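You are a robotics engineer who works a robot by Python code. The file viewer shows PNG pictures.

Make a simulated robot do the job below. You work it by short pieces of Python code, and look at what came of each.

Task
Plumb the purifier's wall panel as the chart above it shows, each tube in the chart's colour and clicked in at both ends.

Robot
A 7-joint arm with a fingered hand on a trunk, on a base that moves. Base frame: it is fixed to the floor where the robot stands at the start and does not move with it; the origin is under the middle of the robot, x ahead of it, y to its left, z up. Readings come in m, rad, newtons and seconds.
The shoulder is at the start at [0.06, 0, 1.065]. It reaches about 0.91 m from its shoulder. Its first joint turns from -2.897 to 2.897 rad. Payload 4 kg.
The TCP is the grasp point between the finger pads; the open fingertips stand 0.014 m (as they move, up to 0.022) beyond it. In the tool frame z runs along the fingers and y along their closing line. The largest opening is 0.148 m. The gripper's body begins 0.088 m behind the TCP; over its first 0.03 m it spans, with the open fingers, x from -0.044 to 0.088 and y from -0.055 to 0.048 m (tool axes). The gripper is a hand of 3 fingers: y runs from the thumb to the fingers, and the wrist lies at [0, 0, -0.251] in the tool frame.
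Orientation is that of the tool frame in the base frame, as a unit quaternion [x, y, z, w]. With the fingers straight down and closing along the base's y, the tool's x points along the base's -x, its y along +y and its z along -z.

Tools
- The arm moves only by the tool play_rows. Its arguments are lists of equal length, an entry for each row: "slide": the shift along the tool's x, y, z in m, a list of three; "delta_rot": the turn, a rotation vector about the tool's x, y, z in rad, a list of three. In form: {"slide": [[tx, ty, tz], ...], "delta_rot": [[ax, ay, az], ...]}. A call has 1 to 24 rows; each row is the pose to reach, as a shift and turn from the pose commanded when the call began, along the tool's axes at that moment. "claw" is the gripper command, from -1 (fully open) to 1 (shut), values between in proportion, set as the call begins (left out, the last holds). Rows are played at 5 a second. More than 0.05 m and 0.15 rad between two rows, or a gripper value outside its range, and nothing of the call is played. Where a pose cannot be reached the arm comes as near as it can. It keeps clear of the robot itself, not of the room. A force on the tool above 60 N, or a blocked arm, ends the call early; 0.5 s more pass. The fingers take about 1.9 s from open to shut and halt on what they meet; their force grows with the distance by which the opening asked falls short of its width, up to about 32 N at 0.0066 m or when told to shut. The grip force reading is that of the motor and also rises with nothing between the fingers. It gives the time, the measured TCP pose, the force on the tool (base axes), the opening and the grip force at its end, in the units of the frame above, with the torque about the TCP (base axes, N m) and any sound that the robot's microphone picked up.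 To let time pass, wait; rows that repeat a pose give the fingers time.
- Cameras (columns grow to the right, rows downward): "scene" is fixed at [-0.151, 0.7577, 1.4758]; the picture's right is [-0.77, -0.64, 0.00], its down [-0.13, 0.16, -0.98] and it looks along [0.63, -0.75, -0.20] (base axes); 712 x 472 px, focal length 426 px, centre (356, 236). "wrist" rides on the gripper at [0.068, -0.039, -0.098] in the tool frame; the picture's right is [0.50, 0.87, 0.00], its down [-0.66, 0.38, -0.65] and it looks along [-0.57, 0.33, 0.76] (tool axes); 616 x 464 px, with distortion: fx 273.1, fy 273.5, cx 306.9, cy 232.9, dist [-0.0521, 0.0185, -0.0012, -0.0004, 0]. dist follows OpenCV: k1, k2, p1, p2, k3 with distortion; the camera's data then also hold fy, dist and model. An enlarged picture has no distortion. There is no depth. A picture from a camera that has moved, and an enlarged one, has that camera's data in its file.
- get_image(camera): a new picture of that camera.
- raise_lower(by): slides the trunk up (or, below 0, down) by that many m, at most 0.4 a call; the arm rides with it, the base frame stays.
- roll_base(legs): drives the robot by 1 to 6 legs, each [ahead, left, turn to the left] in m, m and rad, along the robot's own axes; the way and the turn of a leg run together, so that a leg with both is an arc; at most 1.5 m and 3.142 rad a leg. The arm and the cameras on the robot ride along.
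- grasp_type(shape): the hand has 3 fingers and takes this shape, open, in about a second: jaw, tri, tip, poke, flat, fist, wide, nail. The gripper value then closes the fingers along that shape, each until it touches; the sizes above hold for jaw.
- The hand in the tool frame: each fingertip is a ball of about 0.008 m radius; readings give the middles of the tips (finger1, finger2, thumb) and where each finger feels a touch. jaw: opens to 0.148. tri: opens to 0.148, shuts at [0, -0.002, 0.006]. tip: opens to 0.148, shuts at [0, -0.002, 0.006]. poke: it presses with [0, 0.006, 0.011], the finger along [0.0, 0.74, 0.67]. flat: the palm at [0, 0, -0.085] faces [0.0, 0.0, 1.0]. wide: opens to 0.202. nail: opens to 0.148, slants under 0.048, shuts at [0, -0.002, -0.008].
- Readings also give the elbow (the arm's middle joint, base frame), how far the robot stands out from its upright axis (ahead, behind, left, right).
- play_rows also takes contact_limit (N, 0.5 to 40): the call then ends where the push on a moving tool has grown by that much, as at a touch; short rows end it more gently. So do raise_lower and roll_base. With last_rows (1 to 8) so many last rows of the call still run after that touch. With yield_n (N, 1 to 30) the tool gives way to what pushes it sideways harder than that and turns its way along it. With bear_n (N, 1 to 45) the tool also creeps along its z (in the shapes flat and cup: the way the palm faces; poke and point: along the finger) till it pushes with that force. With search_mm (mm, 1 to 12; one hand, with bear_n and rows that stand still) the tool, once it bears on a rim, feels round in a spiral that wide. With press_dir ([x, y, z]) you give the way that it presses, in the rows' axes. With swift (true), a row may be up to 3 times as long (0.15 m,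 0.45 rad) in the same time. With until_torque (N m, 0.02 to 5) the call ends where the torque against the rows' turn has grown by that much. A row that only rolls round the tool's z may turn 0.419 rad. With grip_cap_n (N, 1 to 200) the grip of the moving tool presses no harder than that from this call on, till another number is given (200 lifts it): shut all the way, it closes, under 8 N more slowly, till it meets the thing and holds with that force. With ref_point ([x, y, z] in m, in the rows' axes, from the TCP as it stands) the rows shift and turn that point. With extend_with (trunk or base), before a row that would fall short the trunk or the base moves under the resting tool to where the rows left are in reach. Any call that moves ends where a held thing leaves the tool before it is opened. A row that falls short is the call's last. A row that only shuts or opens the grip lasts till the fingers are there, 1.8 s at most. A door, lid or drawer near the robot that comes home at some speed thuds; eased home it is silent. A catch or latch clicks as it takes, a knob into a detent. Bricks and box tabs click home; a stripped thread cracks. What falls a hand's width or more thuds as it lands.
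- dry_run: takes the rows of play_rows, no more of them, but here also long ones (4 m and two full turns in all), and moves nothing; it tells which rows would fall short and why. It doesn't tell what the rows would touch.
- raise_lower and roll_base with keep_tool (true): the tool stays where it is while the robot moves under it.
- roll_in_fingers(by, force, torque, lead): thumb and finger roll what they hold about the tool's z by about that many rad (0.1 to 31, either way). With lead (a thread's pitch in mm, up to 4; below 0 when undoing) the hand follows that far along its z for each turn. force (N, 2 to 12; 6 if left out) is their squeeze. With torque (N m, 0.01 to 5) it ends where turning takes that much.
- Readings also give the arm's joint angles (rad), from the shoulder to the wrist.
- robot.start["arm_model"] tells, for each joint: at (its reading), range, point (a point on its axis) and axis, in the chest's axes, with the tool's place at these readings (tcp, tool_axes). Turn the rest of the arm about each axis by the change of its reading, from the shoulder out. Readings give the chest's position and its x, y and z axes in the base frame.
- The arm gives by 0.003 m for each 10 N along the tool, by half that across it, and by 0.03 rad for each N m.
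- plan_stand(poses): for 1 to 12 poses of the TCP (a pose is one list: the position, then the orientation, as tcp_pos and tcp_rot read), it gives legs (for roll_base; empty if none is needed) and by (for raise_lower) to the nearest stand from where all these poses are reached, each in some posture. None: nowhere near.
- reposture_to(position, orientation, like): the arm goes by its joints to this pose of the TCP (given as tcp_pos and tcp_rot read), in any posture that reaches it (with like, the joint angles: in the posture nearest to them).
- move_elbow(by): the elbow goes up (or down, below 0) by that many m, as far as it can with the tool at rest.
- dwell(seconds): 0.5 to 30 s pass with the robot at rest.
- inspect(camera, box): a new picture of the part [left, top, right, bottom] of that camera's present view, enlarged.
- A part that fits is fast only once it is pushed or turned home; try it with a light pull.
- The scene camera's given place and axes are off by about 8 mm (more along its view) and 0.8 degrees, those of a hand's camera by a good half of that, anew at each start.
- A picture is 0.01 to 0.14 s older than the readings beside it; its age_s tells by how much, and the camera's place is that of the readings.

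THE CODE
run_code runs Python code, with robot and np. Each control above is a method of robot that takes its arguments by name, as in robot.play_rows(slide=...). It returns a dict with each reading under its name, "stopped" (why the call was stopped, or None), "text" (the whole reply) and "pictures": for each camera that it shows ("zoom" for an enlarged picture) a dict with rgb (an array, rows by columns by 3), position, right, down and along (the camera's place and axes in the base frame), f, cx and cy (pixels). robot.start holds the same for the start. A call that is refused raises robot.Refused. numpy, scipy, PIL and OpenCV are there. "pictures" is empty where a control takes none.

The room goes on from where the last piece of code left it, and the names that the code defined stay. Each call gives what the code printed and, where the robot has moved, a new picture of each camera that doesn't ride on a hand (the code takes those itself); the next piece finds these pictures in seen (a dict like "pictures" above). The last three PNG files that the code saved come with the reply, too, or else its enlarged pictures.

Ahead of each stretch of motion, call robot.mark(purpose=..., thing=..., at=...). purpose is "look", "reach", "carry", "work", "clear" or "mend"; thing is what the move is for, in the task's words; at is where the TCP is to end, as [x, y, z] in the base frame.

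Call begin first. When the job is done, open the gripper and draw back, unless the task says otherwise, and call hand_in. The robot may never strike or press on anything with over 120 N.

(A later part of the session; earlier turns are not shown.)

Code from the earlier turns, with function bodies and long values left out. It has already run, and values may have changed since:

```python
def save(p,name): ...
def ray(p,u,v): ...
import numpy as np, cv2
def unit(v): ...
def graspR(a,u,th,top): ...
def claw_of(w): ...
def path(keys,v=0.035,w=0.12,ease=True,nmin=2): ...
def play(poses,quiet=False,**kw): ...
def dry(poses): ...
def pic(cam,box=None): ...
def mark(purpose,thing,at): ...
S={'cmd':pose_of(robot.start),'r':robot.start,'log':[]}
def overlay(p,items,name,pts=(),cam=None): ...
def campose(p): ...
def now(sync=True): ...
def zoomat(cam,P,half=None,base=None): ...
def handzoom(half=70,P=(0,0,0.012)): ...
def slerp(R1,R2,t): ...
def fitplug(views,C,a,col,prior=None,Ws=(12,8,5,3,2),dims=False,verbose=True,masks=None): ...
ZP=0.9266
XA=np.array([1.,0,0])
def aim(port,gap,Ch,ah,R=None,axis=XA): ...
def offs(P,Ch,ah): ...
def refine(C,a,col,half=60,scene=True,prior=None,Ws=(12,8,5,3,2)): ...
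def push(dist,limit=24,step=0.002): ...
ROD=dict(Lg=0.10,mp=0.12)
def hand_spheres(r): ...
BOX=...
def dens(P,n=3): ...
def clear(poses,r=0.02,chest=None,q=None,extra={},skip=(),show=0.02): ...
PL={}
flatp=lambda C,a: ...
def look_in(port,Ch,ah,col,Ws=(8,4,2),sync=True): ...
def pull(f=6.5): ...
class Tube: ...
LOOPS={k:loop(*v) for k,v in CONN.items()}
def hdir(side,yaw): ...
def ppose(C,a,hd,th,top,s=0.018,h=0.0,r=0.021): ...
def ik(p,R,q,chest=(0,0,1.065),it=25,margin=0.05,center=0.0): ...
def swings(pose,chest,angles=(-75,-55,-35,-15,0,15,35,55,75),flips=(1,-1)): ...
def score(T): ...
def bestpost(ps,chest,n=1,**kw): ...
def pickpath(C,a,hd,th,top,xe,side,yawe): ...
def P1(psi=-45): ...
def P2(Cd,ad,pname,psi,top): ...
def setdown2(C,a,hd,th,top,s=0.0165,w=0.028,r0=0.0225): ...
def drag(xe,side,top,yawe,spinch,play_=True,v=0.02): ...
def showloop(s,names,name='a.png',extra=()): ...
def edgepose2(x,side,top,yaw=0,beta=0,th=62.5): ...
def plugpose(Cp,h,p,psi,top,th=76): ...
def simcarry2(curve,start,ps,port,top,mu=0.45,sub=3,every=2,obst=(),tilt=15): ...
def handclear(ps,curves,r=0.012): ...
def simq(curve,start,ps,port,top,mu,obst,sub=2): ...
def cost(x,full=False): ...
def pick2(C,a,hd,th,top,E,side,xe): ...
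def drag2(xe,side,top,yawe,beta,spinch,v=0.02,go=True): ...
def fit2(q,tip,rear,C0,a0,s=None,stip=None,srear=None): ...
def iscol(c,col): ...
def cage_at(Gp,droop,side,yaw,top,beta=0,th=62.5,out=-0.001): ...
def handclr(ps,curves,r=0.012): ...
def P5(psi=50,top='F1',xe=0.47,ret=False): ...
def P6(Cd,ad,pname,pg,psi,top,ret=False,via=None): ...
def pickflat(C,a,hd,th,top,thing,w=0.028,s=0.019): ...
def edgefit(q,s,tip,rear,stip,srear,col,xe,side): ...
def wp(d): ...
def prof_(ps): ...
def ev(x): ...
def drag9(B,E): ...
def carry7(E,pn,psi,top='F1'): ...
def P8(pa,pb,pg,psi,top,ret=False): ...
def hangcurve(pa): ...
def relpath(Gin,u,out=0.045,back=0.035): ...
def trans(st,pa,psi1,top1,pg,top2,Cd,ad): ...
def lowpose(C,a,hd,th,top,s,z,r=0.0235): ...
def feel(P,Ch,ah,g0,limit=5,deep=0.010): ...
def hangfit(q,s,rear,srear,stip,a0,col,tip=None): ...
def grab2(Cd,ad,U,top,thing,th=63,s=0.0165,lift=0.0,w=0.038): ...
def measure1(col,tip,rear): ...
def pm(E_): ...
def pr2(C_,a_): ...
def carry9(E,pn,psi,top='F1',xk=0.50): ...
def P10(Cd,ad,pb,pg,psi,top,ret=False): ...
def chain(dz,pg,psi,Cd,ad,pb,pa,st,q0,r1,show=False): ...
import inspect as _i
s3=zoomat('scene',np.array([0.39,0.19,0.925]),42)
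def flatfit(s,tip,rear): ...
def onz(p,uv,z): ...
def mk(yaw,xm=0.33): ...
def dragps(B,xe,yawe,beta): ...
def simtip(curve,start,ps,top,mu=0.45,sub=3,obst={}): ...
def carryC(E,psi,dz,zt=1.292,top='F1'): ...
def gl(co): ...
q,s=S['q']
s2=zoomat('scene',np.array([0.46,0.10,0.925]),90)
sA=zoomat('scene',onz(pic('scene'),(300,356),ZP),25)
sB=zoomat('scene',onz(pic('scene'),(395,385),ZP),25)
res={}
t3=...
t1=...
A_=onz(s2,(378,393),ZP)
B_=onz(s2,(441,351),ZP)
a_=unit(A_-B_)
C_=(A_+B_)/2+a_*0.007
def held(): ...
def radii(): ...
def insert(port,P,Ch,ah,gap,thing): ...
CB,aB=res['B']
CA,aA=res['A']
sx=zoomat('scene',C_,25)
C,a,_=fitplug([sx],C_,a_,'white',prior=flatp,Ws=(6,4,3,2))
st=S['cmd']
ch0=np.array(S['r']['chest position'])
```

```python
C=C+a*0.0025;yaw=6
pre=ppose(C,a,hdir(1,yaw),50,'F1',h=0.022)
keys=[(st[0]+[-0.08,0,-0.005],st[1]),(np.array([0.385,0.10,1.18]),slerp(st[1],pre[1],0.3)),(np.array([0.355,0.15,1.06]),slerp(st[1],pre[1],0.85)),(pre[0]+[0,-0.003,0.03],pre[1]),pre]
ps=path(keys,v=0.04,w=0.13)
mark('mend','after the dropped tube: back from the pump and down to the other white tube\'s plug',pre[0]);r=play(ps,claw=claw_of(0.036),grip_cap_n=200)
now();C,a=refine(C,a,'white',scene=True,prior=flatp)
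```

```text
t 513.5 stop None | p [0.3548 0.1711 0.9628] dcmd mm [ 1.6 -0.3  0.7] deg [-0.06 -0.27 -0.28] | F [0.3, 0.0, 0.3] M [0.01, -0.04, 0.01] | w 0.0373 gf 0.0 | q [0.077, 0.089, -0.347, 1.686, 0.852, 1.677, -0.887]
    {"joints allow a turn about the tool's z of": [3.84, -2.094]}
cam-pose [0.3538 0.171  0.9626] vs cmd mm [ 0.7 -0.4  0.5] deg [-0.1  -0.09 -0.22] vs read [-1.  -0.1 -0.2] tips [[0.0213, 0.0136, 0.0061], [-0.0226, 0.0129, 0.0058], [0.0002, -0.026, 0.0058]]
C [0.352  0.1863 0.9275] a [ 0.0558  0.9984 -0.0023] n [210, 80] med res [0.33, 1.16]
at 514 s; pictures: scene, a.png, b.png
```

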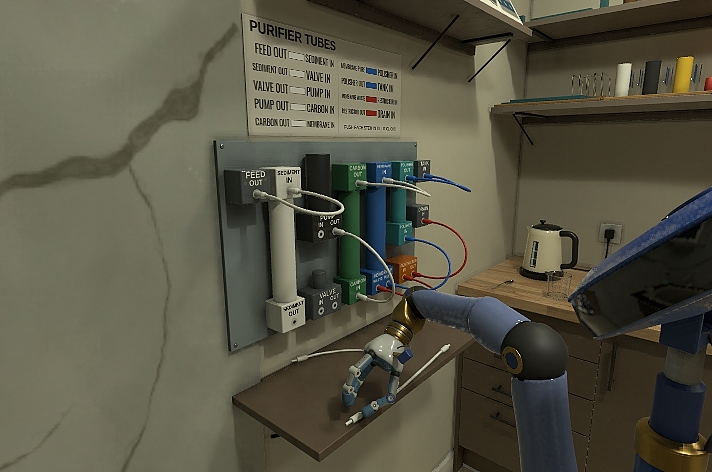

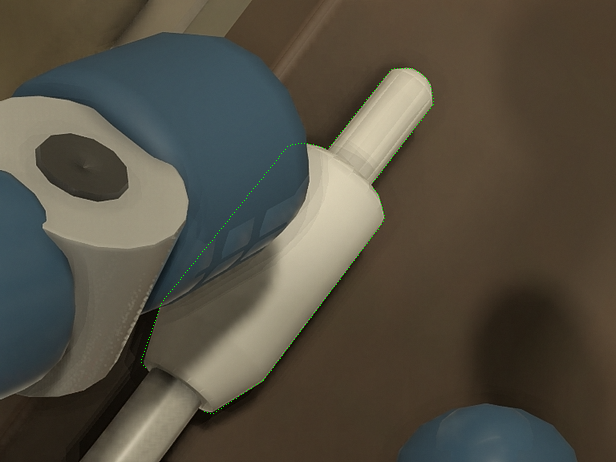

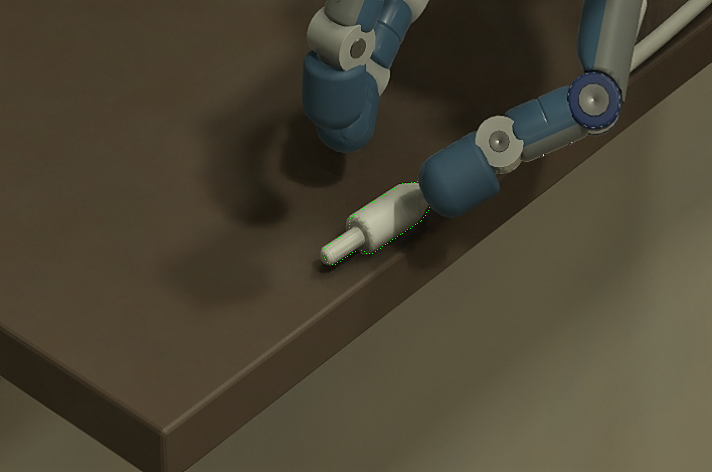

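```python
C,a=refine(C,a,'white',scene=False,prior=flatp,Ws=(4,3,2))
sp=pickflat(C+[0.001,0,0],a,hdir(1,yaw),50,'F1','left plug of the white tube at the front edge',s=0.0195);print(sp,radii())
```

```text
C [0.3524 0.1867 0.9266] a [0.051  0.9987 0.0022] n [211] med res [0.21]
t 516.1 stop stopped in row 9: the force on the tool changed by as much as was asked; the commanded pose now lies on the row's line, as far along as the tool got | p [0.3526 0.1693 0.9394] dcmd mm [0. 0. 0.] deg [0. 0. 0.] | F [0.4, 0.9, 1.9] M [0.01, -0.03, 0.0] | w 0.0274 gf 0.1 | q [0.082, 0.101, -0.346, 1.747, 0.85, 1.646, -0.948]
    {'touch': [None, [-0.0248, 0.0097, 0.0102], None], "joints allow a turn about the tool's z of": [3.84, -2.094], 'stopped in row 9': "the force on the tool changed by as much as was asked; the commanded pose now lies on the row's line, as far along as the tool got"}
cam-pose [0.352  0.1716 0.9399] vs cmd mm [-0.6  2.3  0.5] deg [ 0.07 -0.   -0.13] vs read [-0.6  2.3  0.5] tips [[0.0194, 0.011, 0.0066], [-0.0184, 0.0116, 0.0055], [0.0001, -0.0218, 0.0052]]
z [0.9528 0.9286 0.9283] side [-0.0001 -0.0184  0.0197] s [-0.0042  0.0184  0.0172]
   r 0.0218 sink 0.0040
t 517.5 stop None | p [0.3528 0.1691 0.9356] dcmd mm [ 0.8 -2.5 -0.3] deg [-0.07  0.    0.13] | F [-1.2, -0.2, 2.6] M [-0.01, 0.02, 0.01] | w 0.0131 gf 4.8 | q [0.084, 0.105, -0.346, 1.754, 0.85, 1.641, -0.955]
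    {'mean force': [-0.68, 0.13, 2.29], 'touch': [[0.0025, 0.0051, 0.0109], [-0.0077, 0.0045, 0.0054], [-0.0028, -0.0104, 0.0083]], "joints allow a turn about the tool's z of": [3.84, -1.92]}
cam-pose [0.3516 0.1705 0.9373] vs cmd mm [-0.4 -1.1  1.4] deg [-0.04  0.06 -0.01] vs read [-1.2  1.4  1.7] tips [[0.007, 0.0033, 0.0032], [-0.0116, 0.0093, 0.0051], [0.0006, -0.0134, 0.0061]]
z [0.9411 0.9298 0.9286] side [ 0.0013 -0.0128  0.0129] s [0.0089 0.0165 0.015 ]
0.015748627355604734 [ 7.7 14.9 13.4]
at 518 s; pictures: scene, a.png
```

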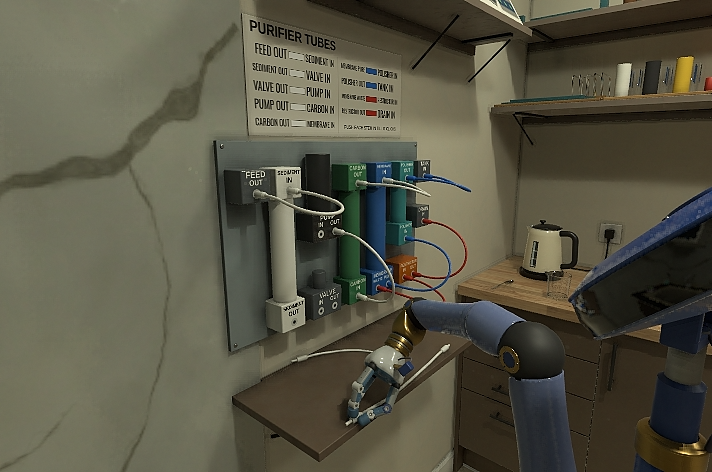

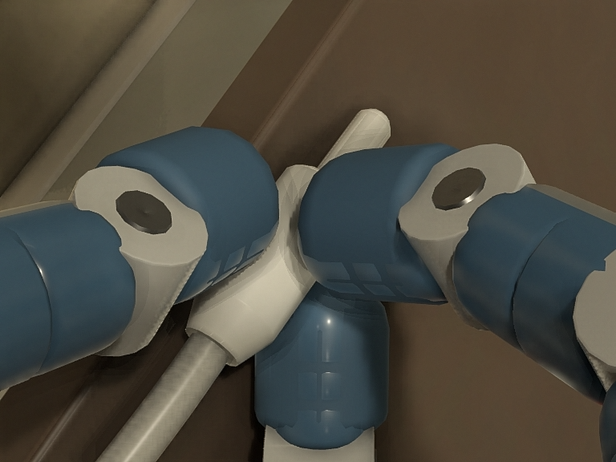

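```python
xe=0.385
ps=drag2(xe,1,'F1',6,5,sp-0.002,v=0.026,go=False)
mark('carry','draw the plug out over the shelf\'s end',ps[-1][0]);r=play(ps);print(held())
s2=zoomat('scene',np.array([0.42,0.10,0.925]),100);save(s2,'a.png')
```

```text
n 10 q end [-0.24  0.09 -0.09  1.76  0.76  1.15 -0.6 ] err 0.0000 lim 0.39@j6 |q6|min 1.15 dq 0.07 | shelf 4@0 T
t 519.9 stop None | p [0.3838 0.3542 0.9069] dcmd mm [ 0.2 -1.4 -1.9] deg [-0.23 -0.17  0.03] | F [0.1, -0.1, 0.9] M [0.0, 0.02, -0.03] | w 0.0121 gf 3.0 | q [-0.232, 0.086, -0.073, 1.77, 0.754, 1.143, -0.606]
    {'touch': [None, [-0.0098, 0.0037, 0.0059], [-0.0034, -0.0075, 0.0057]], "joints allow a turn about the tool's z of": [3.491, -2.269]}
True
at 520 s; pictures: scene, a.png
```

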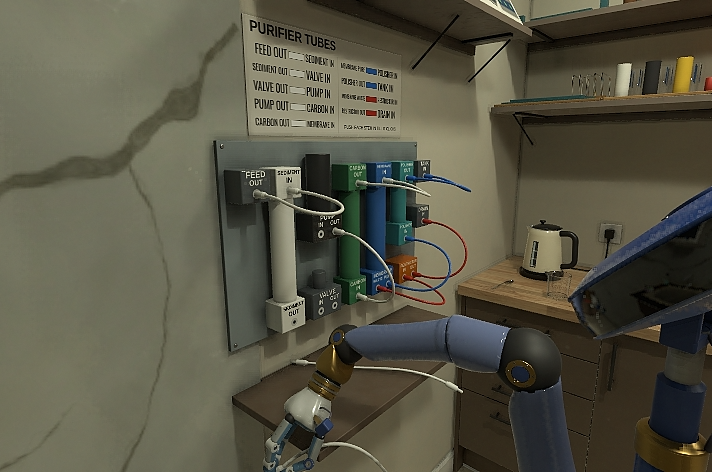

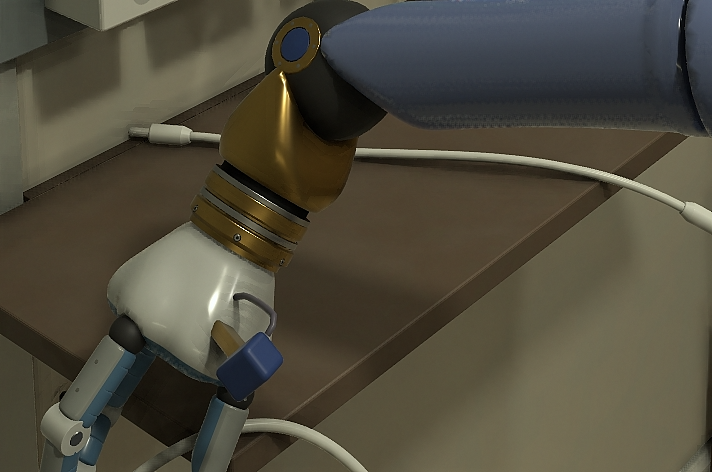

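```python
print(S['r']['text'])
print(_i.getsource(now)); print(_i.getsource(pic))
now(False);q=handzoom(75);save(q,'a.png');save(S['w'],'b.png')
s3=zoomat('scene',np.array([0.33,0.24,0.90]),80);save(s3,'c.png')
```

```text
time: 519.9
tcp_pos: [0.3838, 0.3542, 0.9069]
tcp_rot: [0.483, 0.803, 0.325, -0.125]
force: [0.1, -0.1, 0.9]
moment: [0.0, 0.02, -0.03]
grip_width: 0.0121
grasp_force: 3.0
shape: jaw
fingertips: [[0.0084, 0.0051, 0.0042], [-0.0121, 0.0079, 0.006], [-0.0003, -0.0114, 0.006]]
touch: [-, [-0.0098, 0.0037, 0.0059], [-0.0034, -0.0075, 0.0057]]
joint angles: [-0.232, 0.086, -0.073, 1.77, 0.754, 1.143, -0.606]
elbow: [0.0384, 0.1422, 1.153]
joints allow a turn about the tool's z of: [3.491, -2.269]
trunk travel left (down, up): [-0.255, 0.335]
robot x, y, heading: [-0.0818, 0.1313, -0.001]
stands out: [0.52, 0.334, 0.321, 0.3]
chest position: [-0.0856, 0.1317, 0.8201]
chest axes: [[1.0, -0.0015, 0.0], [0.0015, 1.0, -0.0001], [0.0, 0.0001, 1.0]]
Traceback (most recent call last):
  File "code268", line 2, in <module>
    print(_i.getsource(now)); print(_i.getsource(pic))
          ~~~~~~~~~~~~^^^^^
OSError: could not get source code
at 520 s; pictures: none, as the robot has not moved
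```

```python
now(False);q=handzoom(75);save(q,'a.png');save(S['w'],'b.png')
s3=zoomat('scene',np.array([0.33,0.24,0.92]),80);save(s3,'c.png')
```

```text
cam-pose [0.3839 0.3548 0.9074] vs cmd mm [ 0.2 -0.8 -1.4] deg [-0.2  -0.07  0.06] vs read [0.1 0.6 0.5] tips [[0.0084, 0.0051, 0.0042], [-0.0121, 0.0079, 0.006], [-0.0003, -0.0114, 0.006]]
at 525 s; pictures: a.png, b.png, c.png
```

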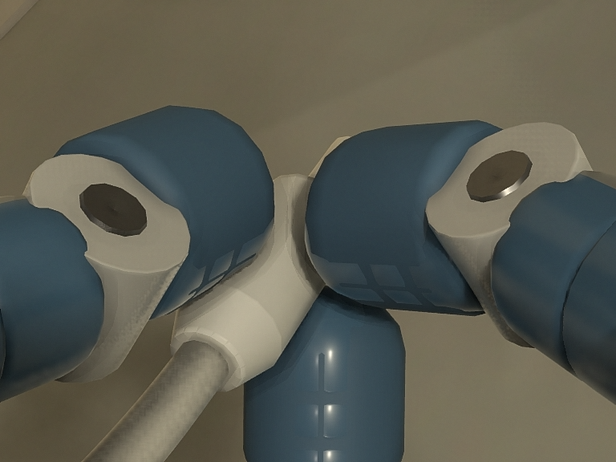

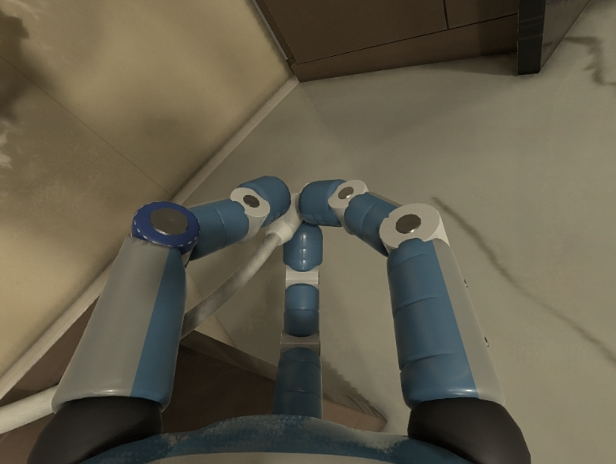

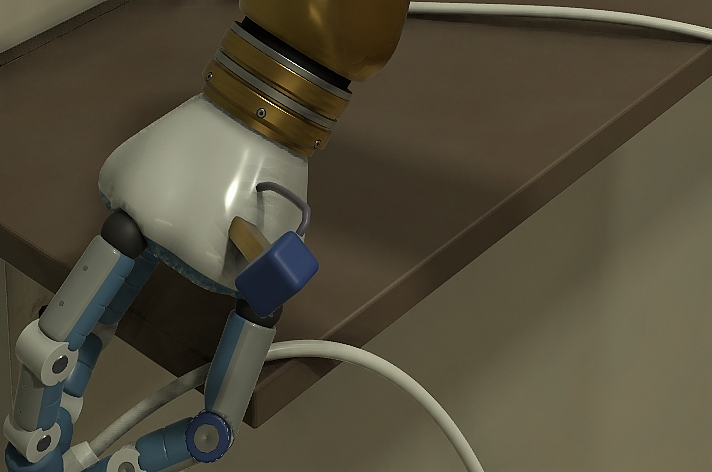

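```python
mt=np.array([-0.0064,-0.0019,0.0058])
def mpose(M,h,th=47):
    R=graspR(np.array([np.cos(np.radians(h)),np.sin(np.radians(h)),0]),[0,0,1],th,'F1');return np.array(M,float)-R@mt,R
A_=onz(s2,(133,133),ZP);B_=onz(s2,(191,137),ZP);print('T3 A tip,rear',A_,B_)
t3=np.array([onz(s2,uv,z_) for uv,z_ in (((220,140),0.925),((356,153),0.926),((450,156),0.929),((530,162),0.929),((605,177),0.9235))]);print(np.round(t3,3))
T3c=np.vstack([[A_,B_],t3])
print('crossing',onz(s3,(335,350),0.9235),'left edge',onz(s3,(205,372),0.9235))
p,R=S['cmd'];print('M0',p+R@mt)
keysW=[mpose((0.388,0.350,0.945),80,44),mpose((0.435,0.305,0.940),40),mpose((0.475,0.225,0.938),0),mpose((0.54,0.17,0.938),-22),mpose((0.592,0.142,0.938),-28)]
psW=path(keysW,v=0.03,w=0.10)
for p,R in psW[::2]: print(np.round(p+R@mt,3),round(np.degrees(np.arctan2(R[1,2],R[0,2]))))
bx=BOX['wall'];BOX['wall']=([0.63,-2,0],[1,2,3])
clear(psW+[mpose((0.592,0.142,0.931),-28)],r=0.014,extra={'T3':T3c},show=0.04);clear(psW[2:],r=0.014,extra={'T3':T3c},show=0.04)
print(dry(psW)['text'][:200])
now(False);q=handzoom(75);save(q,'a.png')
```

```text
T3 A tip,rear [0.628  0.1073 0.9266] [0.5918 0.0841 0.9266]
[[ 0.575  0.072  0.925]
 [ 0.488  0.024  0.926]
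 [ 0.431 -0.012  0.929]
 [ 0.384 -0.041  0.929]
 [ 0.339 -0.066  0.924]]
crossing [0.3304 0.2525 0.9235] left edge [0.3623 0.2971 0.9235]
M0 [0.3859 0.3543 0.9003]
[0.387 0.353 0.913] 80
[0.397 0.342 0.937] 72
[0.409 0.33  0.943] 62
[0.421 0.317 0.942] 51
[0.434 0.301 0.94 ] 40
[0.445 0.283 0.94 ] 29
[0.457 0.262 0.939] 18
[0.47  0.239 0.938] 7
[0.489 0.215 0.938] -4
[0.519 0.188 0.938] -15
[0.566 0.157 0.938] -24
[0.592 0.142 0.938] -28
  n 24 q end [ 0.02  0.34  0.31  1.41 -0.82  0.9   2.14] err 0.0000 lim 0.63@j4 |q6|min 0.51 dq 0.21 | shelf 3@23 T, wall 15@22 F1, panel -0@22 cam, blocks -2@22 palm, T3 31@23 F1
  n 21 q end [ 0.02  0.34  0.31  1.39 -0.81  0.91  2.12] err 0.0000 lim 0.63@j4 |q6|min 0.51 dq 0.21 | shelf 10@16 T, wall 15@20 F1, panel -0@20 cam, blocks -2@20 palm, T3 34@20 F2
every row is in reach
fingertips at the last pose, as now bent (base frame): [[0.601, 0.136, 0.951], [0.587, 0.128, 0.938], [0.599, 0.151, 0.937]]
every row is in reach
fingertips at the last pose, as now bent (base frame): [[0.601, 0.136, 0.951], [0.587, 0.128, 0.938], [0.599, 0.151, 0.937]]
cam-pose [0.3838 0.3548 0.9074] vs cmd mm [ 0.1 -0.8 -1.4] deg [-0.2  -0.07  0.05] vs read [-0.   0.6  0.5] tips [[0.0084, 0.0051, 0.0042], [-0.0121, 0.0079, 0.006], [-0.0003, -0.0114, 0.006]]
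at 530 s; pictures: scene, a.png
```

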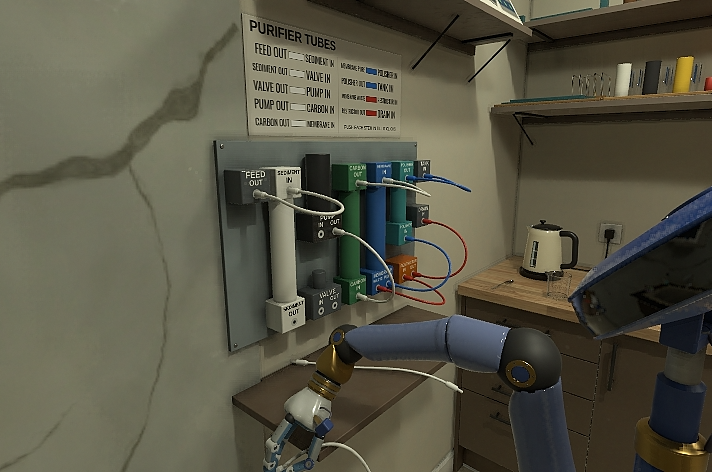

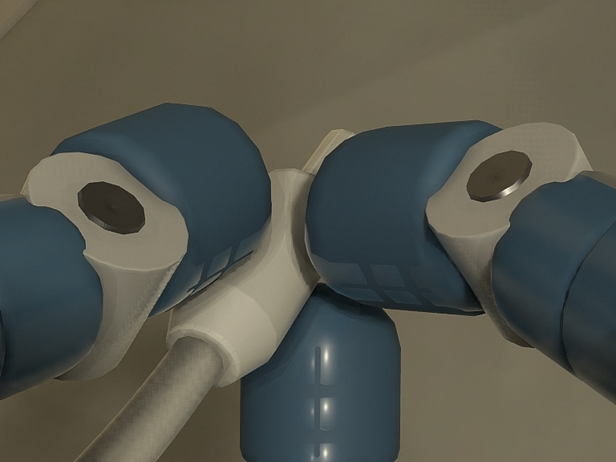

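```python
import io,contextlib,re
def clr(ps,**kw):
    f=io.StringIO()
    with contextlib.redirect_stdout(f): clear(ps,**kw)
    t_=f.getvalue().strip();print(t_)
    d={m[0]:float(m[1]) for m in re.findall(r'(\w+) (-?\d+)@\d+',t_.split('|')[-1])};d['err']=float(re.search(r'err ([\d.]+)',t_).group(1));return d
done=False
for xM,hM in ((0.584,-25),(0.578,-24),(0.570,-22),(0.56,-20)):
    keysW=[mpose((0.388,0.347,0.950),82,44),mpose((0.422,0.275,0.940),47),mpose((0.465,0.20,0.938),6,49),mpose((0.53,0.16,0.938),-18,51),mpose((xM,0.14,0.937),hM,52)]
    psW=path(keysW,v=0.03,w=0.105)
    d=clr(psW,r=0.014,extra={'T3':T3c},show=0.04)
    if len(psW)<=24 and d['err']<0.002 and d.get('blocks',99)>=6 and d.get('panel',99)>=6 and d.get('shelf',99)>=3 and d.get('Wd',99)>8:
        mark('mend','pull the hanging white tube back up onto the shelf',psW[-1][0]);r=play(psW);done=True;break
print(done,held(),radii())
s2=zoomat('scene',np.array([0.42,0.20,0.925]),110);save(s2,'b.png');now(False);q=handzoom(75);save(q,'a.png')
```

```text
n 21 q end [ 0.2   0.27  0.52  1.55 -0.99  0.81  2.25] err 0.0001 lim 0.58@j4 |q6|min 0.45 dq 0.28 | shelf 8@20 T, wall 25@20 F1, panel 20@20 F1, blocks 13@20 palm, T3 36@20 F2
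t 534.5 stop None | p [0.5858 0.1381 0.9467] dcmd mm [ 1.7 -3.6  1. ] deg [-0.14  0.13  0.14] | F [-0.4, 0.2, 0.6] M [0.0, -0.02, -0.01] | w 0.0107 gf 3.4 | q [0.168, 0.269, 0.466, 1.553, -0.97, 0.796, 2.232]
    {'touch': [None, [-0.0086, 0.0044, 0.0054], [-0.0035, -0.0067, 0.006]], "joints allow a turn about the tool's z of": [0.698, -5.411]}
True True [ 9.8 15.6 13.5]
cam-pose [0.5858 0.139  0.9466] vs cmd mm [ 1.7 -2.7  0.9] deg [-0.1  -0.1   0.13] vs read [ 0.   0.9 -0.1] tips [[0.0084, 0.0051, 0.0042], [-0.012, 0.0099, 0.0067], [-0.0003, -0.0135, 0.0068]]
at 536 s; pictures: scene, b.png, a.png
```

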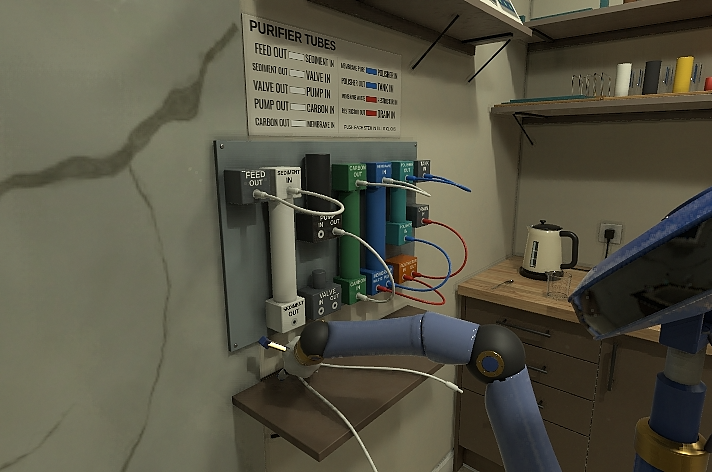

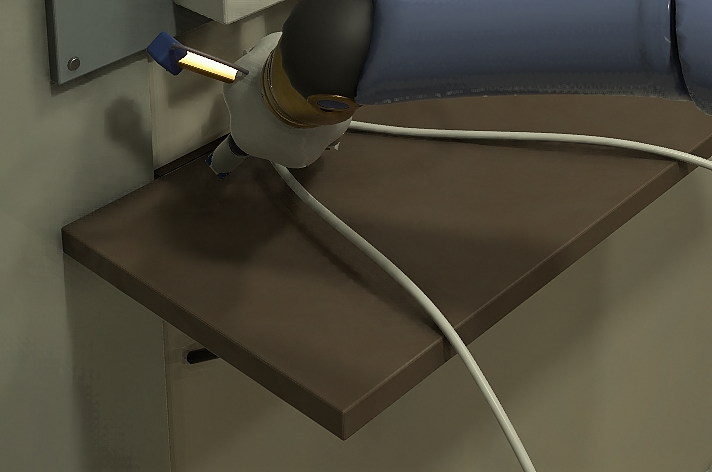

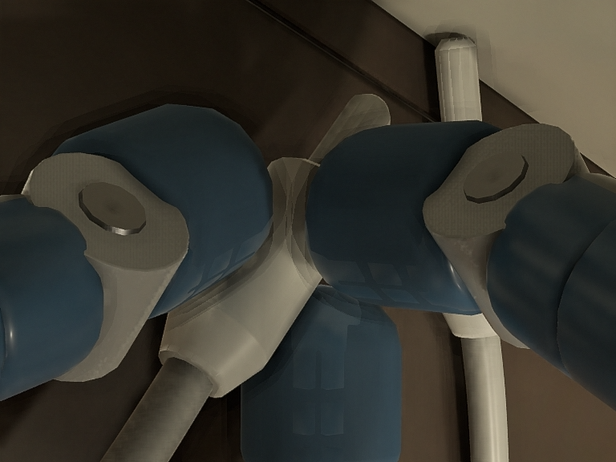

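```python
ps=path([mpose((0.590,0.139,0.935),-25,51.5),mpose((0.594,0.138,0.9305),-25,51)],v=0.005)
d=clr(ps,r=0.016,extra={'T3':T3c},show=0.04)
if d.get('blocks',99)>=4 and d.get('panel',99)>=4:
    mark('mend','lay the plug on the shelf',ps[-1][0]);r=play(ps,contact_limit=3)
print(held(),radii())
s2=zoomat('scene',np.array([0.42,0.20,0.925]),110);save(s2,'b.png');now(False);q=handzoom(75);save(q,'a.png')
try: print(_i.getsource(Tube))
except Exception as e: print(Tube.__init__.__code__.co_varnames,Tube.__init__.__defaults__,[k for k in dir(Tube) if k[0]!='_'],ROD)
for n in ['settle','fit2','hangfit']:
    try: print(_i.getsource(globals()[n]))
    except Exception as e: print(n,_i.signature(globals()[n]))
```

```text
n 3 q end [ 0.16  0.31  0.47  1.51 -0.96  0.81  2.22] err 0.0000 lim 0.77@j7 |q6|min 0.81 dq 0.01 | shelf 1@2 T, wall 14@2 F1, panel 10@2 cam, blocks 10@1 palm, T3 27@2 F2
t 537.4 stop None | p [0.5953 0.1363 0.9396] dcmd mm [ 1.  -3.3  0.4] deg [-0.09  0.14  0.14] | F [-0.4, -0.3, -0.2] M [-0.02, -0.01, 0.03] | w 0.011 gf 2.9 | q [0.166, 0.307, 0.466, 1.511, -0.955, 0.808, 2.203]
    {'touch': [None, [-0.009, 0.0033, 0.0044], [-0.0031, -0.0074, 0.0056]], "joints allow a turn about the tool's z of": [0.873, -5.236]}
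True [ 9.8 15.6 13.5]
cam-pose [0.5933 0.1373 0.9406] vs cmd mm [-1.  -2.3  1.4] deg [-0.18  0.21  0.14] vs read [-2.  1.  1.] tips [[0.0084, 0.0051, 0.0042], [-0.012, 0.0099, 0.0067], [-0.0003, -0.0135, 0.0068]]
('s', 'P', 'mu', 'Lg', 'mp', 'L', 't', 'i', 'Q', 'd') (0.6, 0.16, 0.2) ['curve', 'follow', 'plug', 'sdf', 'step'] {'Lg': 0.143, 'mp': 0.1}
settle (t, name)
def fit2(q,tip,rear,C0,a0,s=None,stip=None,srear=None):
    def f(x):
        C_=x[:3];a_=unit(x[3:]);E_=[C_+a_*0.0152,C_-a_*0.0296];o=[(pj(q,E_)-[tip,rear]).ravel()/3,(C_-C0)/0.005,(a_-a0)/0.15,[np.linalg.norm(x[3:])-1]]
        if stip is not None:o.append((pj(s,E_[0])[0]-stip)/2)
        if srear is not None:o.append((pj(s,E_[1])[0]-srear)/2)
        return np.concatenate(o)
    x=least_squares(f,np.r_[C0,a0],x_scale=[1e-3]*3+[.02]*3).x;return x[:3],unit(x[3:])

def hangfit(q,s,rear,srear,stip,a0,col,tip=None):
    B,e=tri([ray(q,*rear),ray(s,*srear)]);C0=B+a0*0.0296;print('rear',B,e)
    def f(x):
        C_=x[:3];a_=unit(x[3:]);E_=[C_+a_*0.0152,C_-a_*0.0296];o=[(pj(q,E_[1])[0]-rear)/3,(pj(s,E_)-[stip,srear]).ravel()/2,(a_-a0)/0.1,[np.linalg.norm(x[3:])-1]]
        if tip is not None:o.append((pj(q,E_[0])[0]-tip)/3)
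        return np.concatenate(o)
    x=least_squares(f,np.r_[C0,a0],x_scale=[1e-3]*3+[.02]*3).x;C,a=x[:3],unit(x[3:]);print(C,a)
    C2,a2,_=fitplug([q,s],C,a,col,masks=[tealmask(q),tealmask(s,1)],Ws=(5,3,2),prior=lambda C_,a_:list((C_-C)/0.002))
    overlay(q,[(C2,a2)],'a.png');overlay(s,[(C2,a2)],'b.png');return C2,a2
at 539 s; pictures: scene, b.png, a.png
```

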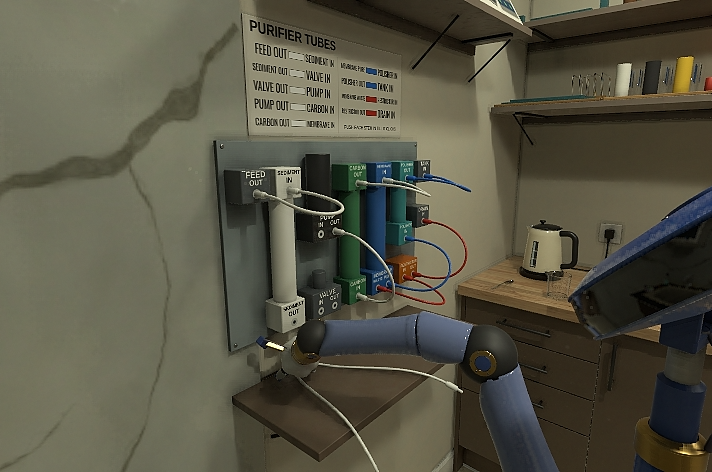

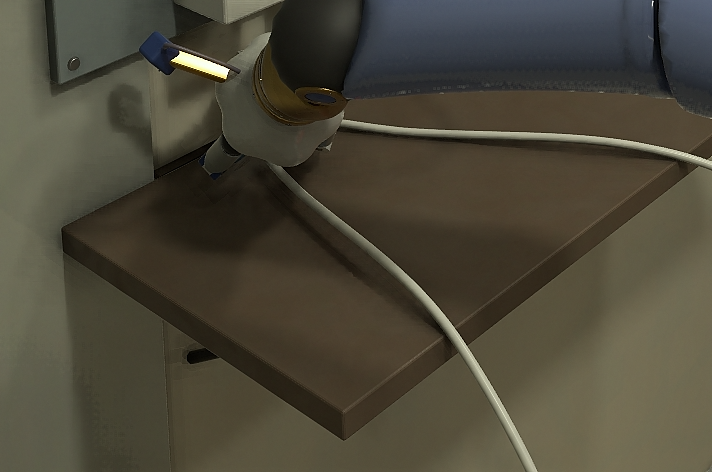

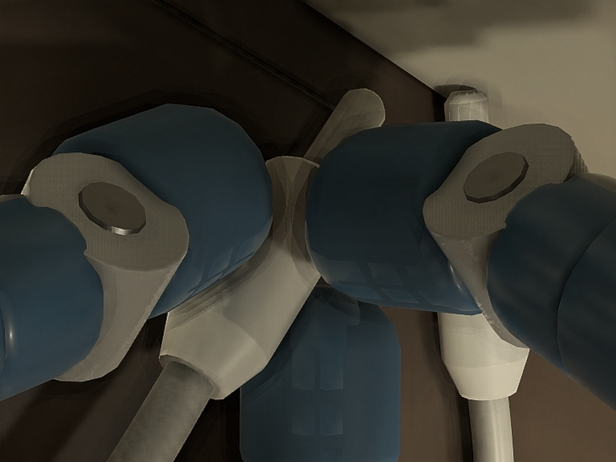

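```python
X=onz(s2,(447,329),0.9232);print('crossing',X)
def elast(ov,Lg=0.143,mp=0.1,N=60):
    """free tube on the shelf, face of the far plug ov beyond the edge (arc length); returns curve (out,z), edge slope, needed friction"""
    Lt=0.351;s_e=Lt+0.0296-ov;EI=Lg**3;n1=N//2;ds1=s_e/n1;ds2=(Lt-s_e)/n1
    ds=np.r_[np.full(n1,ds1),np.full(n1,ds2)]
    def shape(th):
        tm=(th[1:]+th[:-1])/2;x=np.r_[0,np.cumsum(ds*np.cos(tm))];z=np.r_[0,np.cumsum(ds*np.sin(tm))];return x-x[n1],z-z[n1]
    def en(th):
        x,z=shape(th);zt=z[0]-0.0296*np.sin(th[0]);
        return 1e4*(0.5*EI*np.sum(np.diff(th)**2/ds)+np.sum(ds*(z[1:]+z[:-1])/2)+mp*(z[-1]+0.017*np.sin(th[-1]))+mp*(z[0]-0.017*np.sin(th[0]))+200*min(0,zt-0.0035)**2+20*np.sum(np.minimum(0,z[:n1])**2))
    from scipy.optimize import minimize
    th=minimize(en,-0.7*np.clip(np.linspace(-1,1,N+1),0,1),method='L-BFGS-B',options=dict(maxiter=3000,maxfun=10**6)).x;x,z=shape(th)
    W=Lt+2*mp;xs=np.r_[(x[1:]+x[:-1])/2,x[-1]+0.017*np.cos(th[-1]),x[0]-0.017];ws=np.r_[ds,mp,mp];N2=(ws@xs)/(x[0]-0.0296);R_=W-N2;sl=-th[n1]
    return x,z,th,np.degrees(sl),R_*np.sin(sl)/(R_*np.cos(sl)+N2),N2/W
p,R=campose(S['w']);M=p+R@mt;dch=(X-M)[:2];ln=np.linalg.norm(dch);hdv=np.r_[dch/ln,0];ov=0.411-(ln+0.016)-0.002;print('M',M,'overhang of face',ov,'heading',np.degrees(np.arctan2(hdv[1],hdv[0])))
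for o_ in (0.082,ov,ov+0.02):
    x_,z_,th_,sl,mu_,n2=elast(o_);print(round(o_,3),'edge slope',round(sl,1),'mu needed',round(mu_,2),'share on near plug',round(n2,2),'droop',round(-np.degrees(th_[-1]),1),'face',round(x_[-1]+0.0296*np.cos(th_[-1]),4),round(z_[-1]+0.0296*np.sin(th_[-1]),4),'arch',round(z_.max(),4))
x_,z_,th_,*_=elast(ov);T1c=X+x_[:,None]*hdv+z_[:,None]*np.array([0,0,1.]);af=hdv*np.cos(th_[-1])+np.array([0,0,np.sin(th_[-1])]);Cf=T1c[-1]+af*0.0296
print(Cf,af);showloop(s2,[],'a.png',extra=[T1c])
```

```text
crossing [0.3428 0.1991 0.9232]
M [0.593  0.1357 0.9319] overhang of face 0.13494159304842068 heading 165.77481018269677
0.082 edge slope 4.9 mu needed 0.05 share on near plug 0.38 droop 9.7 face 0.0811 -0.0121 arch 0.0016
0.135 edge slope 12.6 mu needed 0.16 share on near plug 0.26 droop 28.9 face 0.1224 -0.0558 arch 0.0054
0.155 edge slope 18.0 mu needed 0.25 share on near plug 0.22 droop 39.1 face 0.1285 -0.0849 arch 0.0099
[0.2242 0.2292 0.8674] [-0.8487  0.2152 -0.4831]
at 539 s; pictures: a.png
```

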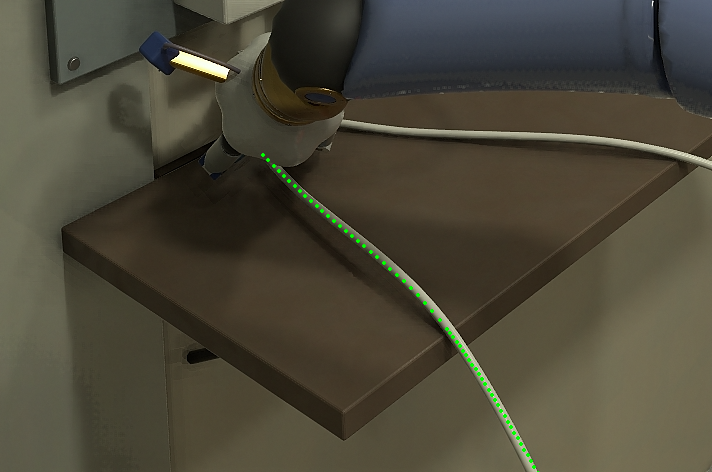

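```python
sB=zoomat('scene',onz(pic('scene'),(450,385),0.90),30);save(sB,'a.png')
sC=zoomat('scene',onz(pic('scene'),(358,435),0.92),45);save(sC,'b.png')
```

```text
at 544 s; pictures: a.png, b.png
```

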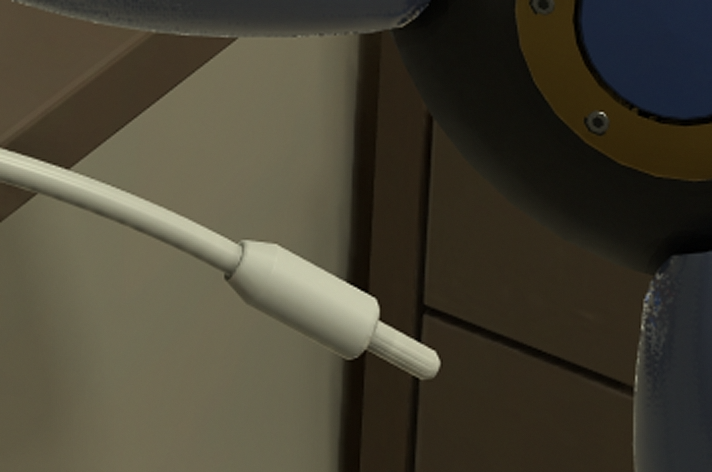

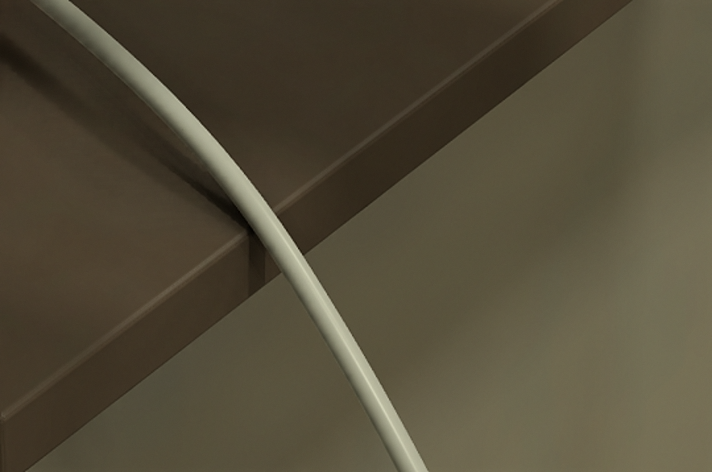

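```python
def onvp(p,uv,P0,dv):
    o,d=ray(p,*uv);n=np.cross(dv,[0,0,1.]);return o+d*((P0-o)@n)/(d@n)
d3=unit(t3[-1]-t3[1]);d3[2]=0
Bt,Br=onvp(sB,(432,365),t3[-1],d3),onvp(sB,(234,261),t3[-1],d3);aB=unit(Bt-Br);CB=(Bt+Br)/2+aB*0.007;print('T3 B',CB,aB,np.linalg.norm(Bt-Br),'droop',np.degrees(np.arcsin(-aB[2])),'out',(CB-t3[-1])@d3,CB[2]-0.9232)
for Lg,mp in ((0.143,0.1),(0.13,0.2),(0.12,0.1),(0.143,0.3),(0.16,0.4)):
    o=[]
    for o_ in (0.088,ov):
        x_,z_,th_,sl,mu_,n2=elast(o_,Lg,mp,N=24);o+=['|',round(sl,1),round(mu_,2),'droop',round(-np.degrees(th_[-1]),1),'face',round(x_[-1]+0.0296*np.cos(th_[-1]),4),round(z_[-1]+0.0296*np.sin(th_[-1]),4),'arch',round(z_.max(),4)]
    print(Lg,mp,*o)
print([np.round((onvp(sC,uv,X,hdv)-X)@np.c_[hdv,[0,0,1]],4).tolist() for uv in ((52,0),(160,98),(262,218),(335,335),(412,470))])
```

```text
T3 B [ 0.2716 -0.107   0.8923] [-0.7704 -0.4657 -0.4355] 0.04512531142287396 droop 25.817025535516436 out 0.07923598835931095 -0.03089158665350522
0.143 0.1 | 5.5 0.06 droop 11.4 face 0.0867 -0.0151 arch 0.0019 | 12.5 0.16 droop 28.8 face 0.1224 -0.0556 arch 0.0054
0.13 0.2 | 16.0 0.18 droop 29.3 face 0.079 -0.0383 arch 0.007 | 26.7 0.34 droop 54.4 face 0.0912 -0.0976 arch 0.0141
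0.12 0.1 | 9.2 0.1 droop 18.8 face 0.0843 -0.0248 arch 0.0033 | 18.6 0.24 droop 42.6 face 0.108 -0.0792 arch 0.0078
0.143 0.3 | 19.3 0.22 droop 33.4 face 0.0761 -0.0437 arch 0.0099 | 30.8 0.39 droop 58.3 face 0.0844 -0.1036 arch 0.0193
0.16 0.4 | 20.0 0.22 droop 33.3 face 0.0761 -0.0437 arch 0.0112 | 31.8 0.4 droop 57.7 face 0.085 -0.1033 arch 0.022
[[-0.0977, 0.0077], [-0.0433, 0.0083], [0.0034, 0.001], [0.0346, -0.0124], [0.0657, -0.0291]]
at 544 s; pictures: none, as the robot has not moved
```

```python
def mpose2(M,h,th,be):
    hd_=np.array([np.cos(np.radians(h)),np.sin(np.radians(h)),0]);lf=np.cross([0,0,1],hd_);R=graspR(hd_,np.array([0,0,1])*np.cos(np.radians(be))+lf*np.sin(np.radians(be)),th,'F1');return np.array(M,float)-R@mt,R
T3c=np.vstack([[A_,A_*0.66+B_*0.34,B_],t3,[Br,CB,Bt]]);T3d=dens(T3c,6);T3r=np.where(T3d[:,0]>0.59,0.0067,0.0032)
Hh,Rh,Lh=hand_spheres(0.015)
def boxd(Pw,b):
    lo,hi=map(np.array,b);d=np.maximum(np.maximum(lo-Pw,Pw-hi),0);return np.linalg.norm(d,axis=1)
def hclr(pose,r=None):
    H_,R_,L_=(Hh,Rh,Lh) if r is None else hand_spheres(r)
    Pw=pose[0]+H_@pose[1].T;o={k:float((boxd(Pw,BOX[k])-R_).min()) for k in ('shelf','wall','panel','blocks')}
    o['T3']=float((np.linalg.norm(Pw[:,None]-T3d[None],axis=2)-R_[:,None]-T3r[None]).min());o['Wd']=float((np.linalg.norm(Pw[:,None]-dens(LOOPS['Wd'])[None],axis=2).min(1)-R_-0.0035).min());return o
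for xM in (0.575,0.595):
  out=[]
  for h in (-10,-20,-30):
    for th in (50,54,58,62):
        for be in (0,6,12,18):
            for z in (0.946,0.950,0.954,0.958):
                cs=[hclr(mpose2((xM,y,z),h,th,be)) for y in (0.10,0.07,0.04,0.01,-0.02)];m={k:min(c_[k] for c_ in cs) for k in cs[0]};out.append((min(m.values()),h,th,be,z,m))
  out.sort(key=lambda t:-t[0])
  for o in out[:5]: print(xM,o[1:5],{k:round(v*1e3) for k,v in o[5].items()})
for yM in (-0.02,-0.035):
  out=[]
  for h in (-20,-30):
    for th in (50,54,58):
        for be in (0,6,12):
            for z in (0.932,0.936,0.94):
                m=hclr(mpose2((0.597,yM,z),h,th,be),0.021);out.append((min(v+(0.004 if k=='shelf' else 0) for k,v in m.items()),h,th,be,z,m))
  out.sort(key=lambda t:-t[0])
  for o in out[:4]: print('end',yM,o[1:5],{k:round(v*1e3) for k,v in o[5].items()})
```

```text
0.575 (-10, 62, 0, 0.954) {'shelf': 24, 'wall': 37, 'panel': 31, 'blocks': 16, 'T3': 16, 'Wd': 31}
0.575 (-10, 62, 12, 0.958) {'shelf': 21, 'wall': 36, 'panel': 28, 'blocks': 14, 'T3': 14, 'Wd': 45}
0.575 (-10, 62, 6, 0.954) {'shelf': 20, 'wall': 37, 'panel': 31, 'blocks': 16, 'T3': 13, 'Wd': 39}
0.575 (-10, 62, 6, 0.958) {'shelf': 24, 'wall': 37, 'panel': 28, 'blocks': 12, 'T3': 17, 'Wd': 36}
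0.575 (-10, 62, 0, 0.95) {'shelf': 20, 'wall': 37, 'panel': 33, 'blocks': 17, 'T3': 12, 'Wd': 34}
0.595 (-10, 62, 18, 0.958) {'shelf': 18, 'wall': 16, 'panel': 11, 'blocks': 10, 'T3': 9, 'Wd': 53}
0.595 (-20, 62, 18, 0.958) {'shelf': 18, 'wall': 15, 'panel': 7, 'blocks': 8, 'T3': 7, 'Wd': 72}
0.595 (-10, 58, 18, 0.954) {'shelf': 15, 'wall': 15, 'panel': 7, 'blocks': 7, 'T3': 6, 'Wd': 49}
0.595 (-10, 62, 18, 0.954) {'shelf': 14, 'wall': 16, 'panel': 12, 'blocks': 14, 'T3': 5, 'Wd': 55}
0.595 (-10, 62, 12, 0.954) {'shelf': 17, 'wall': 16, 'panel': 13, 'blocks': 5, 'T3': 7, 'Wd': 44}
end -0.02 (-20, 54, 12, 0.94) {'shelf': 3, 'wall': 7, 'panel': 6, 'blocks': 6, 'T3': 12, 'Wd': 65}
end -0.02 (-20, 58, 12, 0.94) {'shelf': 2, 'wall': 9, 'panel': 9, 'blocks': 10, 'T3': 11, 'Wd': 71}
end -0.02 (-20, 58, 6, 0.936) {'shelf': 1, 'wall': 10, 'panel': 12, 'blocks': 4, 'T3': 11, 'Wd': 60}
end -0.02 (-30, 58, 6, 0.936) {'shelf': 1, 'wall': 10, 'panel': 5, 'blocks': 4, 'T3': 13, 'Wd': 82}
end -0.035 (-20, 54, 12, 0.94) {'shelf': 3, 'wall': 7, 'panel': 6, 'blocks': 6, 'T3': 24, 'Wd': 51}
end -0.035 (-20, 58, 12, 0.94) {'shelf': 2, 'wall': 9, 'panel': 9, 'blocks': 10, 'T3': 21, 'Wd': 58}
end -0.035 (-20, 58, 6, 0.936) {'shelf': 1, 'wall': 10, 'panel': 12, 'blocks': 4, 'T3': 22, 'Wd': 47}
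end -0.035 (-30, 58, 6, 0.936) {'shelf': 1, 'wall': 10, 'panel': 5, 'blocks': 4, 'T3': 23, 'Wd': 69}
at 544 s; pictures: none, as the robot has not moved
```

```python
keysA=[mpose2((0.583,0.128,0.955),-18,59,4),mpose2((0.578,0.07,0.955),-14,62,6),mpose2((0.584,0.0,0.954),-17,61,9),mpose2((0.596,-0.028,0.948),-20,58,10),mpose2((0.597,-0.03,0.939),-20,57,9)]
psA=path(keysA,v=0.012,w=0.08);cs=[hclr(p_) for p_ in psA]
for c_ in cs: print({k:round(v*1e3) for k,v in c_.items()})
d=clr(psA,r=0.015,show=0.03)
if min(min(c_[k] for k in ('wall','panel','blocks','T3','Wd')) for c_ in cs)>0.004 and d['err']<0.002 and len(psA)<=24:
    mark('mend','pull the white tube further onto the shelf',psA[-1][0]);r=play(psA,contact_limit=4)
    print(held(),radii())
    s2=zoomat('scene',np.array([0.42,0.10,0.925]),110);save(s2,'b.png');now(False);q=handzoom(75);save(q,'a.png')
```

```text
{'shelf': 6, 'wall': 17, 'panel': 15, 'blocks': 10, 'T3': 24, 'Wd': 189}
{'shelf': 13, 'wall': 22, 'panel': 15, 'blocks': 12, 'T3': 24, 'Wd': 182}
{'shelf': 19, 'wall': 26, 'panel': 19, 'blocks': 13, 'T3': 22, 'Wd': 173}
{'shelf': 22, 'wall': 29, 'panel': 22, 'blocks': 7, 'T3': 20, 'Wd': 163}
{'shelf': 22, 'wall': 31, 'panel': 24, 'blocks': 2, 'T3': 18, 'Wd': 152}
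{'shelf': 22, 'wall': 31, 'panel': 25, 'blocks': 0, 'T3': 18, 'Wd': 141}
{'shelf': 22, 'wall': 32, 'panel': 25, 'blocks': 2, 'T3': 14, 'Wd': 131}
{'shelf': 21, 'wall': 32, 'panel': 26, 'blocks': 3, 'T3': 13, 'Wd': 122}
{'shelf': 21, 'wall': 32, 'panel': 25, 'blocks': 3, 'T3': 14, 'Wd': 113}
{'shelf': 20, 'wall': 31, 'panel': 24, 'blocks': 2, 'T3': 13, 'Wd': 104}
{'shelf': 20, 'wall': 30, 'panel': 23, 'blocks': 1, 'T3': 13, 'Wd': 96}
{'shelf': 20, 'wall': 28, 'panel': 22, 'blocks': -1, 'T3': 13, 'Wd': 88}
{'shelf': 19, 'wall': 27, 'panel': 20, 'blocks': -3, 'T3': 14, 'Wd': 80}
{'shelf': 18, 'wall': 24, 'panel': 18, 'blocks': -4, 'T3': 13, 'Wd': 73}
{'shelf': 16, 'wall': 21, 'panel': 13, 'blocks': -3, 'T3': 15, 'Wd': 66}
{'shelf': 13, 'wall': 16, 'panel': 9, 'blocks': -1, 'T3': 19, 'Wd': 59}
{'shelf': 9, 'wall': 13, 'panel': 9, 'blocks': 3, 'T3': 22, 'Wd': 55}
{'shelf': 5, 'wall': 12, 'panel': 11, 'blocks': 5, 'T3': 21, 'Wd': 54}
n 18 q end [ 0.46  0.26  0.37  1.61 -0.91  0.45  1.83] err 0.0000 lim 0.78@j7 |q6|min 0.35 dq 0.08 | shelf 5@17 T, wall 12@17 F1, panel 9@15 F1, blocks -4@13 cam
at 544 s; pictures: none, as the robot has not moved
```

```python
best=[]
for h1,be1,z1,x1 in [(h1,be1,z1,x1) for h1 in (-8,-13) for be1 in (10,15,20) for z1 in (0.954,0.957) for x1 in (0.572,0.582)]:
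    keysA=[mpose2((x1+0.004,0.13,z1),h1-4,60,be1*0.6),mpose2((x1,0.07,z1+0.001),h1,62,be1),mpose2((x1+0.002,0.0,z1),h1,62,be1),mpose2((0.592,-0.028,0.948),-15,59,15),mpose2((0.597,-0.03,0.941),-16,57,13)]
    psA=path(keysA,v=0.012,w=0.08);cs=[hclr(p_) for p_ in psA];m={k:min(c_[k] for c_ in cs) for k in cs[0]}
    best.append((min(m['blocks'],m['T3'],m['panel']),(h1,be1,z1,x1),m,psA))
best.sort(key=lambda t:-t[0])
for b_ in best[:5]: print(b_[1],{k:round(v*1e3) for k,v in b_[2].items()})
psA=best[0][3];d=clr(psA,r=0.015,show=0.03);print(hclr(psA[-1],0.021))
if best[0][0]>0.006 and d['err']<0.002 and len(psA)<=24:
    mark('mend','pull the white tube further onto the shelf',psA[-1][0]);r=play(psA,contact_limit=4)
    print(held(),radii())
    s2=zoomat('scene',np.array([0.42,0.10,0.925]),110);save(s2,'b.png');now(False);q=handzoom(75);save(q,'a.png')
```

```text
(-8, 15, 0.957, 0.572) {'shelf': 4, 'wall': 12, 'panel': 10, 'blocks': 8, 'T3': 10, 'Wd': 51}
(-13, 15, 0.957, 0.572) {'shelf': 5, 'wall': 12, 'panel': 10, 'blocks': 8, 'T3': 10, 'Wd': 51}
(-8, 15, 0.957, 0.582) {'shelf': 4, 'wall': 12, 'panel': 10, 'blocks': 8, 'T3': 10, 'Wd': 51}
(-13, 15, 0.954, 0.572) {'shelf': 4, 'wall': 12, 'panel': 10, 'blocks': 9, 'T3': 8, 'Wd': 51}
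(-8, 15, 0.954, 0.572) {'shelf': 4, 'wall': 12, 'panel': 10, 'blocks': 9, 'T3': 7, 'Wd': 51}
n 19 q end [ 0.46  0.25  0.37  1.62 -0.87  0.41  1.7 ] err 0.0000 lim 0.74@j4 |q6|min 0.22 dq 0.08 | shelf 4@0 T, wall 12@18 F1, panel 10@18 F1, blocks 8@16 cam
{'shelf': 0.0027810268456181265, 'wall': 0.008816054993201736, 'panel': 0.007941362487749789, 'blocks': 0.009981463543915176, 'T3': 0.018252303137179644, 'Wd': 0.050764730910947534}
t 552.3 stop None | p [ 0.5981 -0.0302  0.9486] dcmd mm [ 1.4 -3.9 -0.4] deg [-0.34  0.17  0.05] | F [0.0, 0.3, 0.1] M [0.01, 0.02, -0.04] | w 0.0114 gf 3.0 | q [0.438, 0.25, 0.332, 1.62, -0.855, 0.412, 1.682]
    {'touch': [None, [-0.0084, 0.0027, 0.0062], [-0.0025, -0.0077, 0.0053]], "joints allow a turn about the tool's z of": [2.793, -4.887]}
True [ 9.8 15.2 13.5]
cam-pose [ 0.5969 -0.0289  0.9506] vs cmd mm [ 0.2 -2.6  1.6] deg [-0.25  0.23 -0.07] vs read [-1.2  1.3  2. ] tips [[0.0084, 0.0051, 0.0042], [-0.0122, 0.009, 0.0051], [-0.0003, -0.0135, 0.0068]]
at 554 s; pictures: scene, b.png, a.png
```

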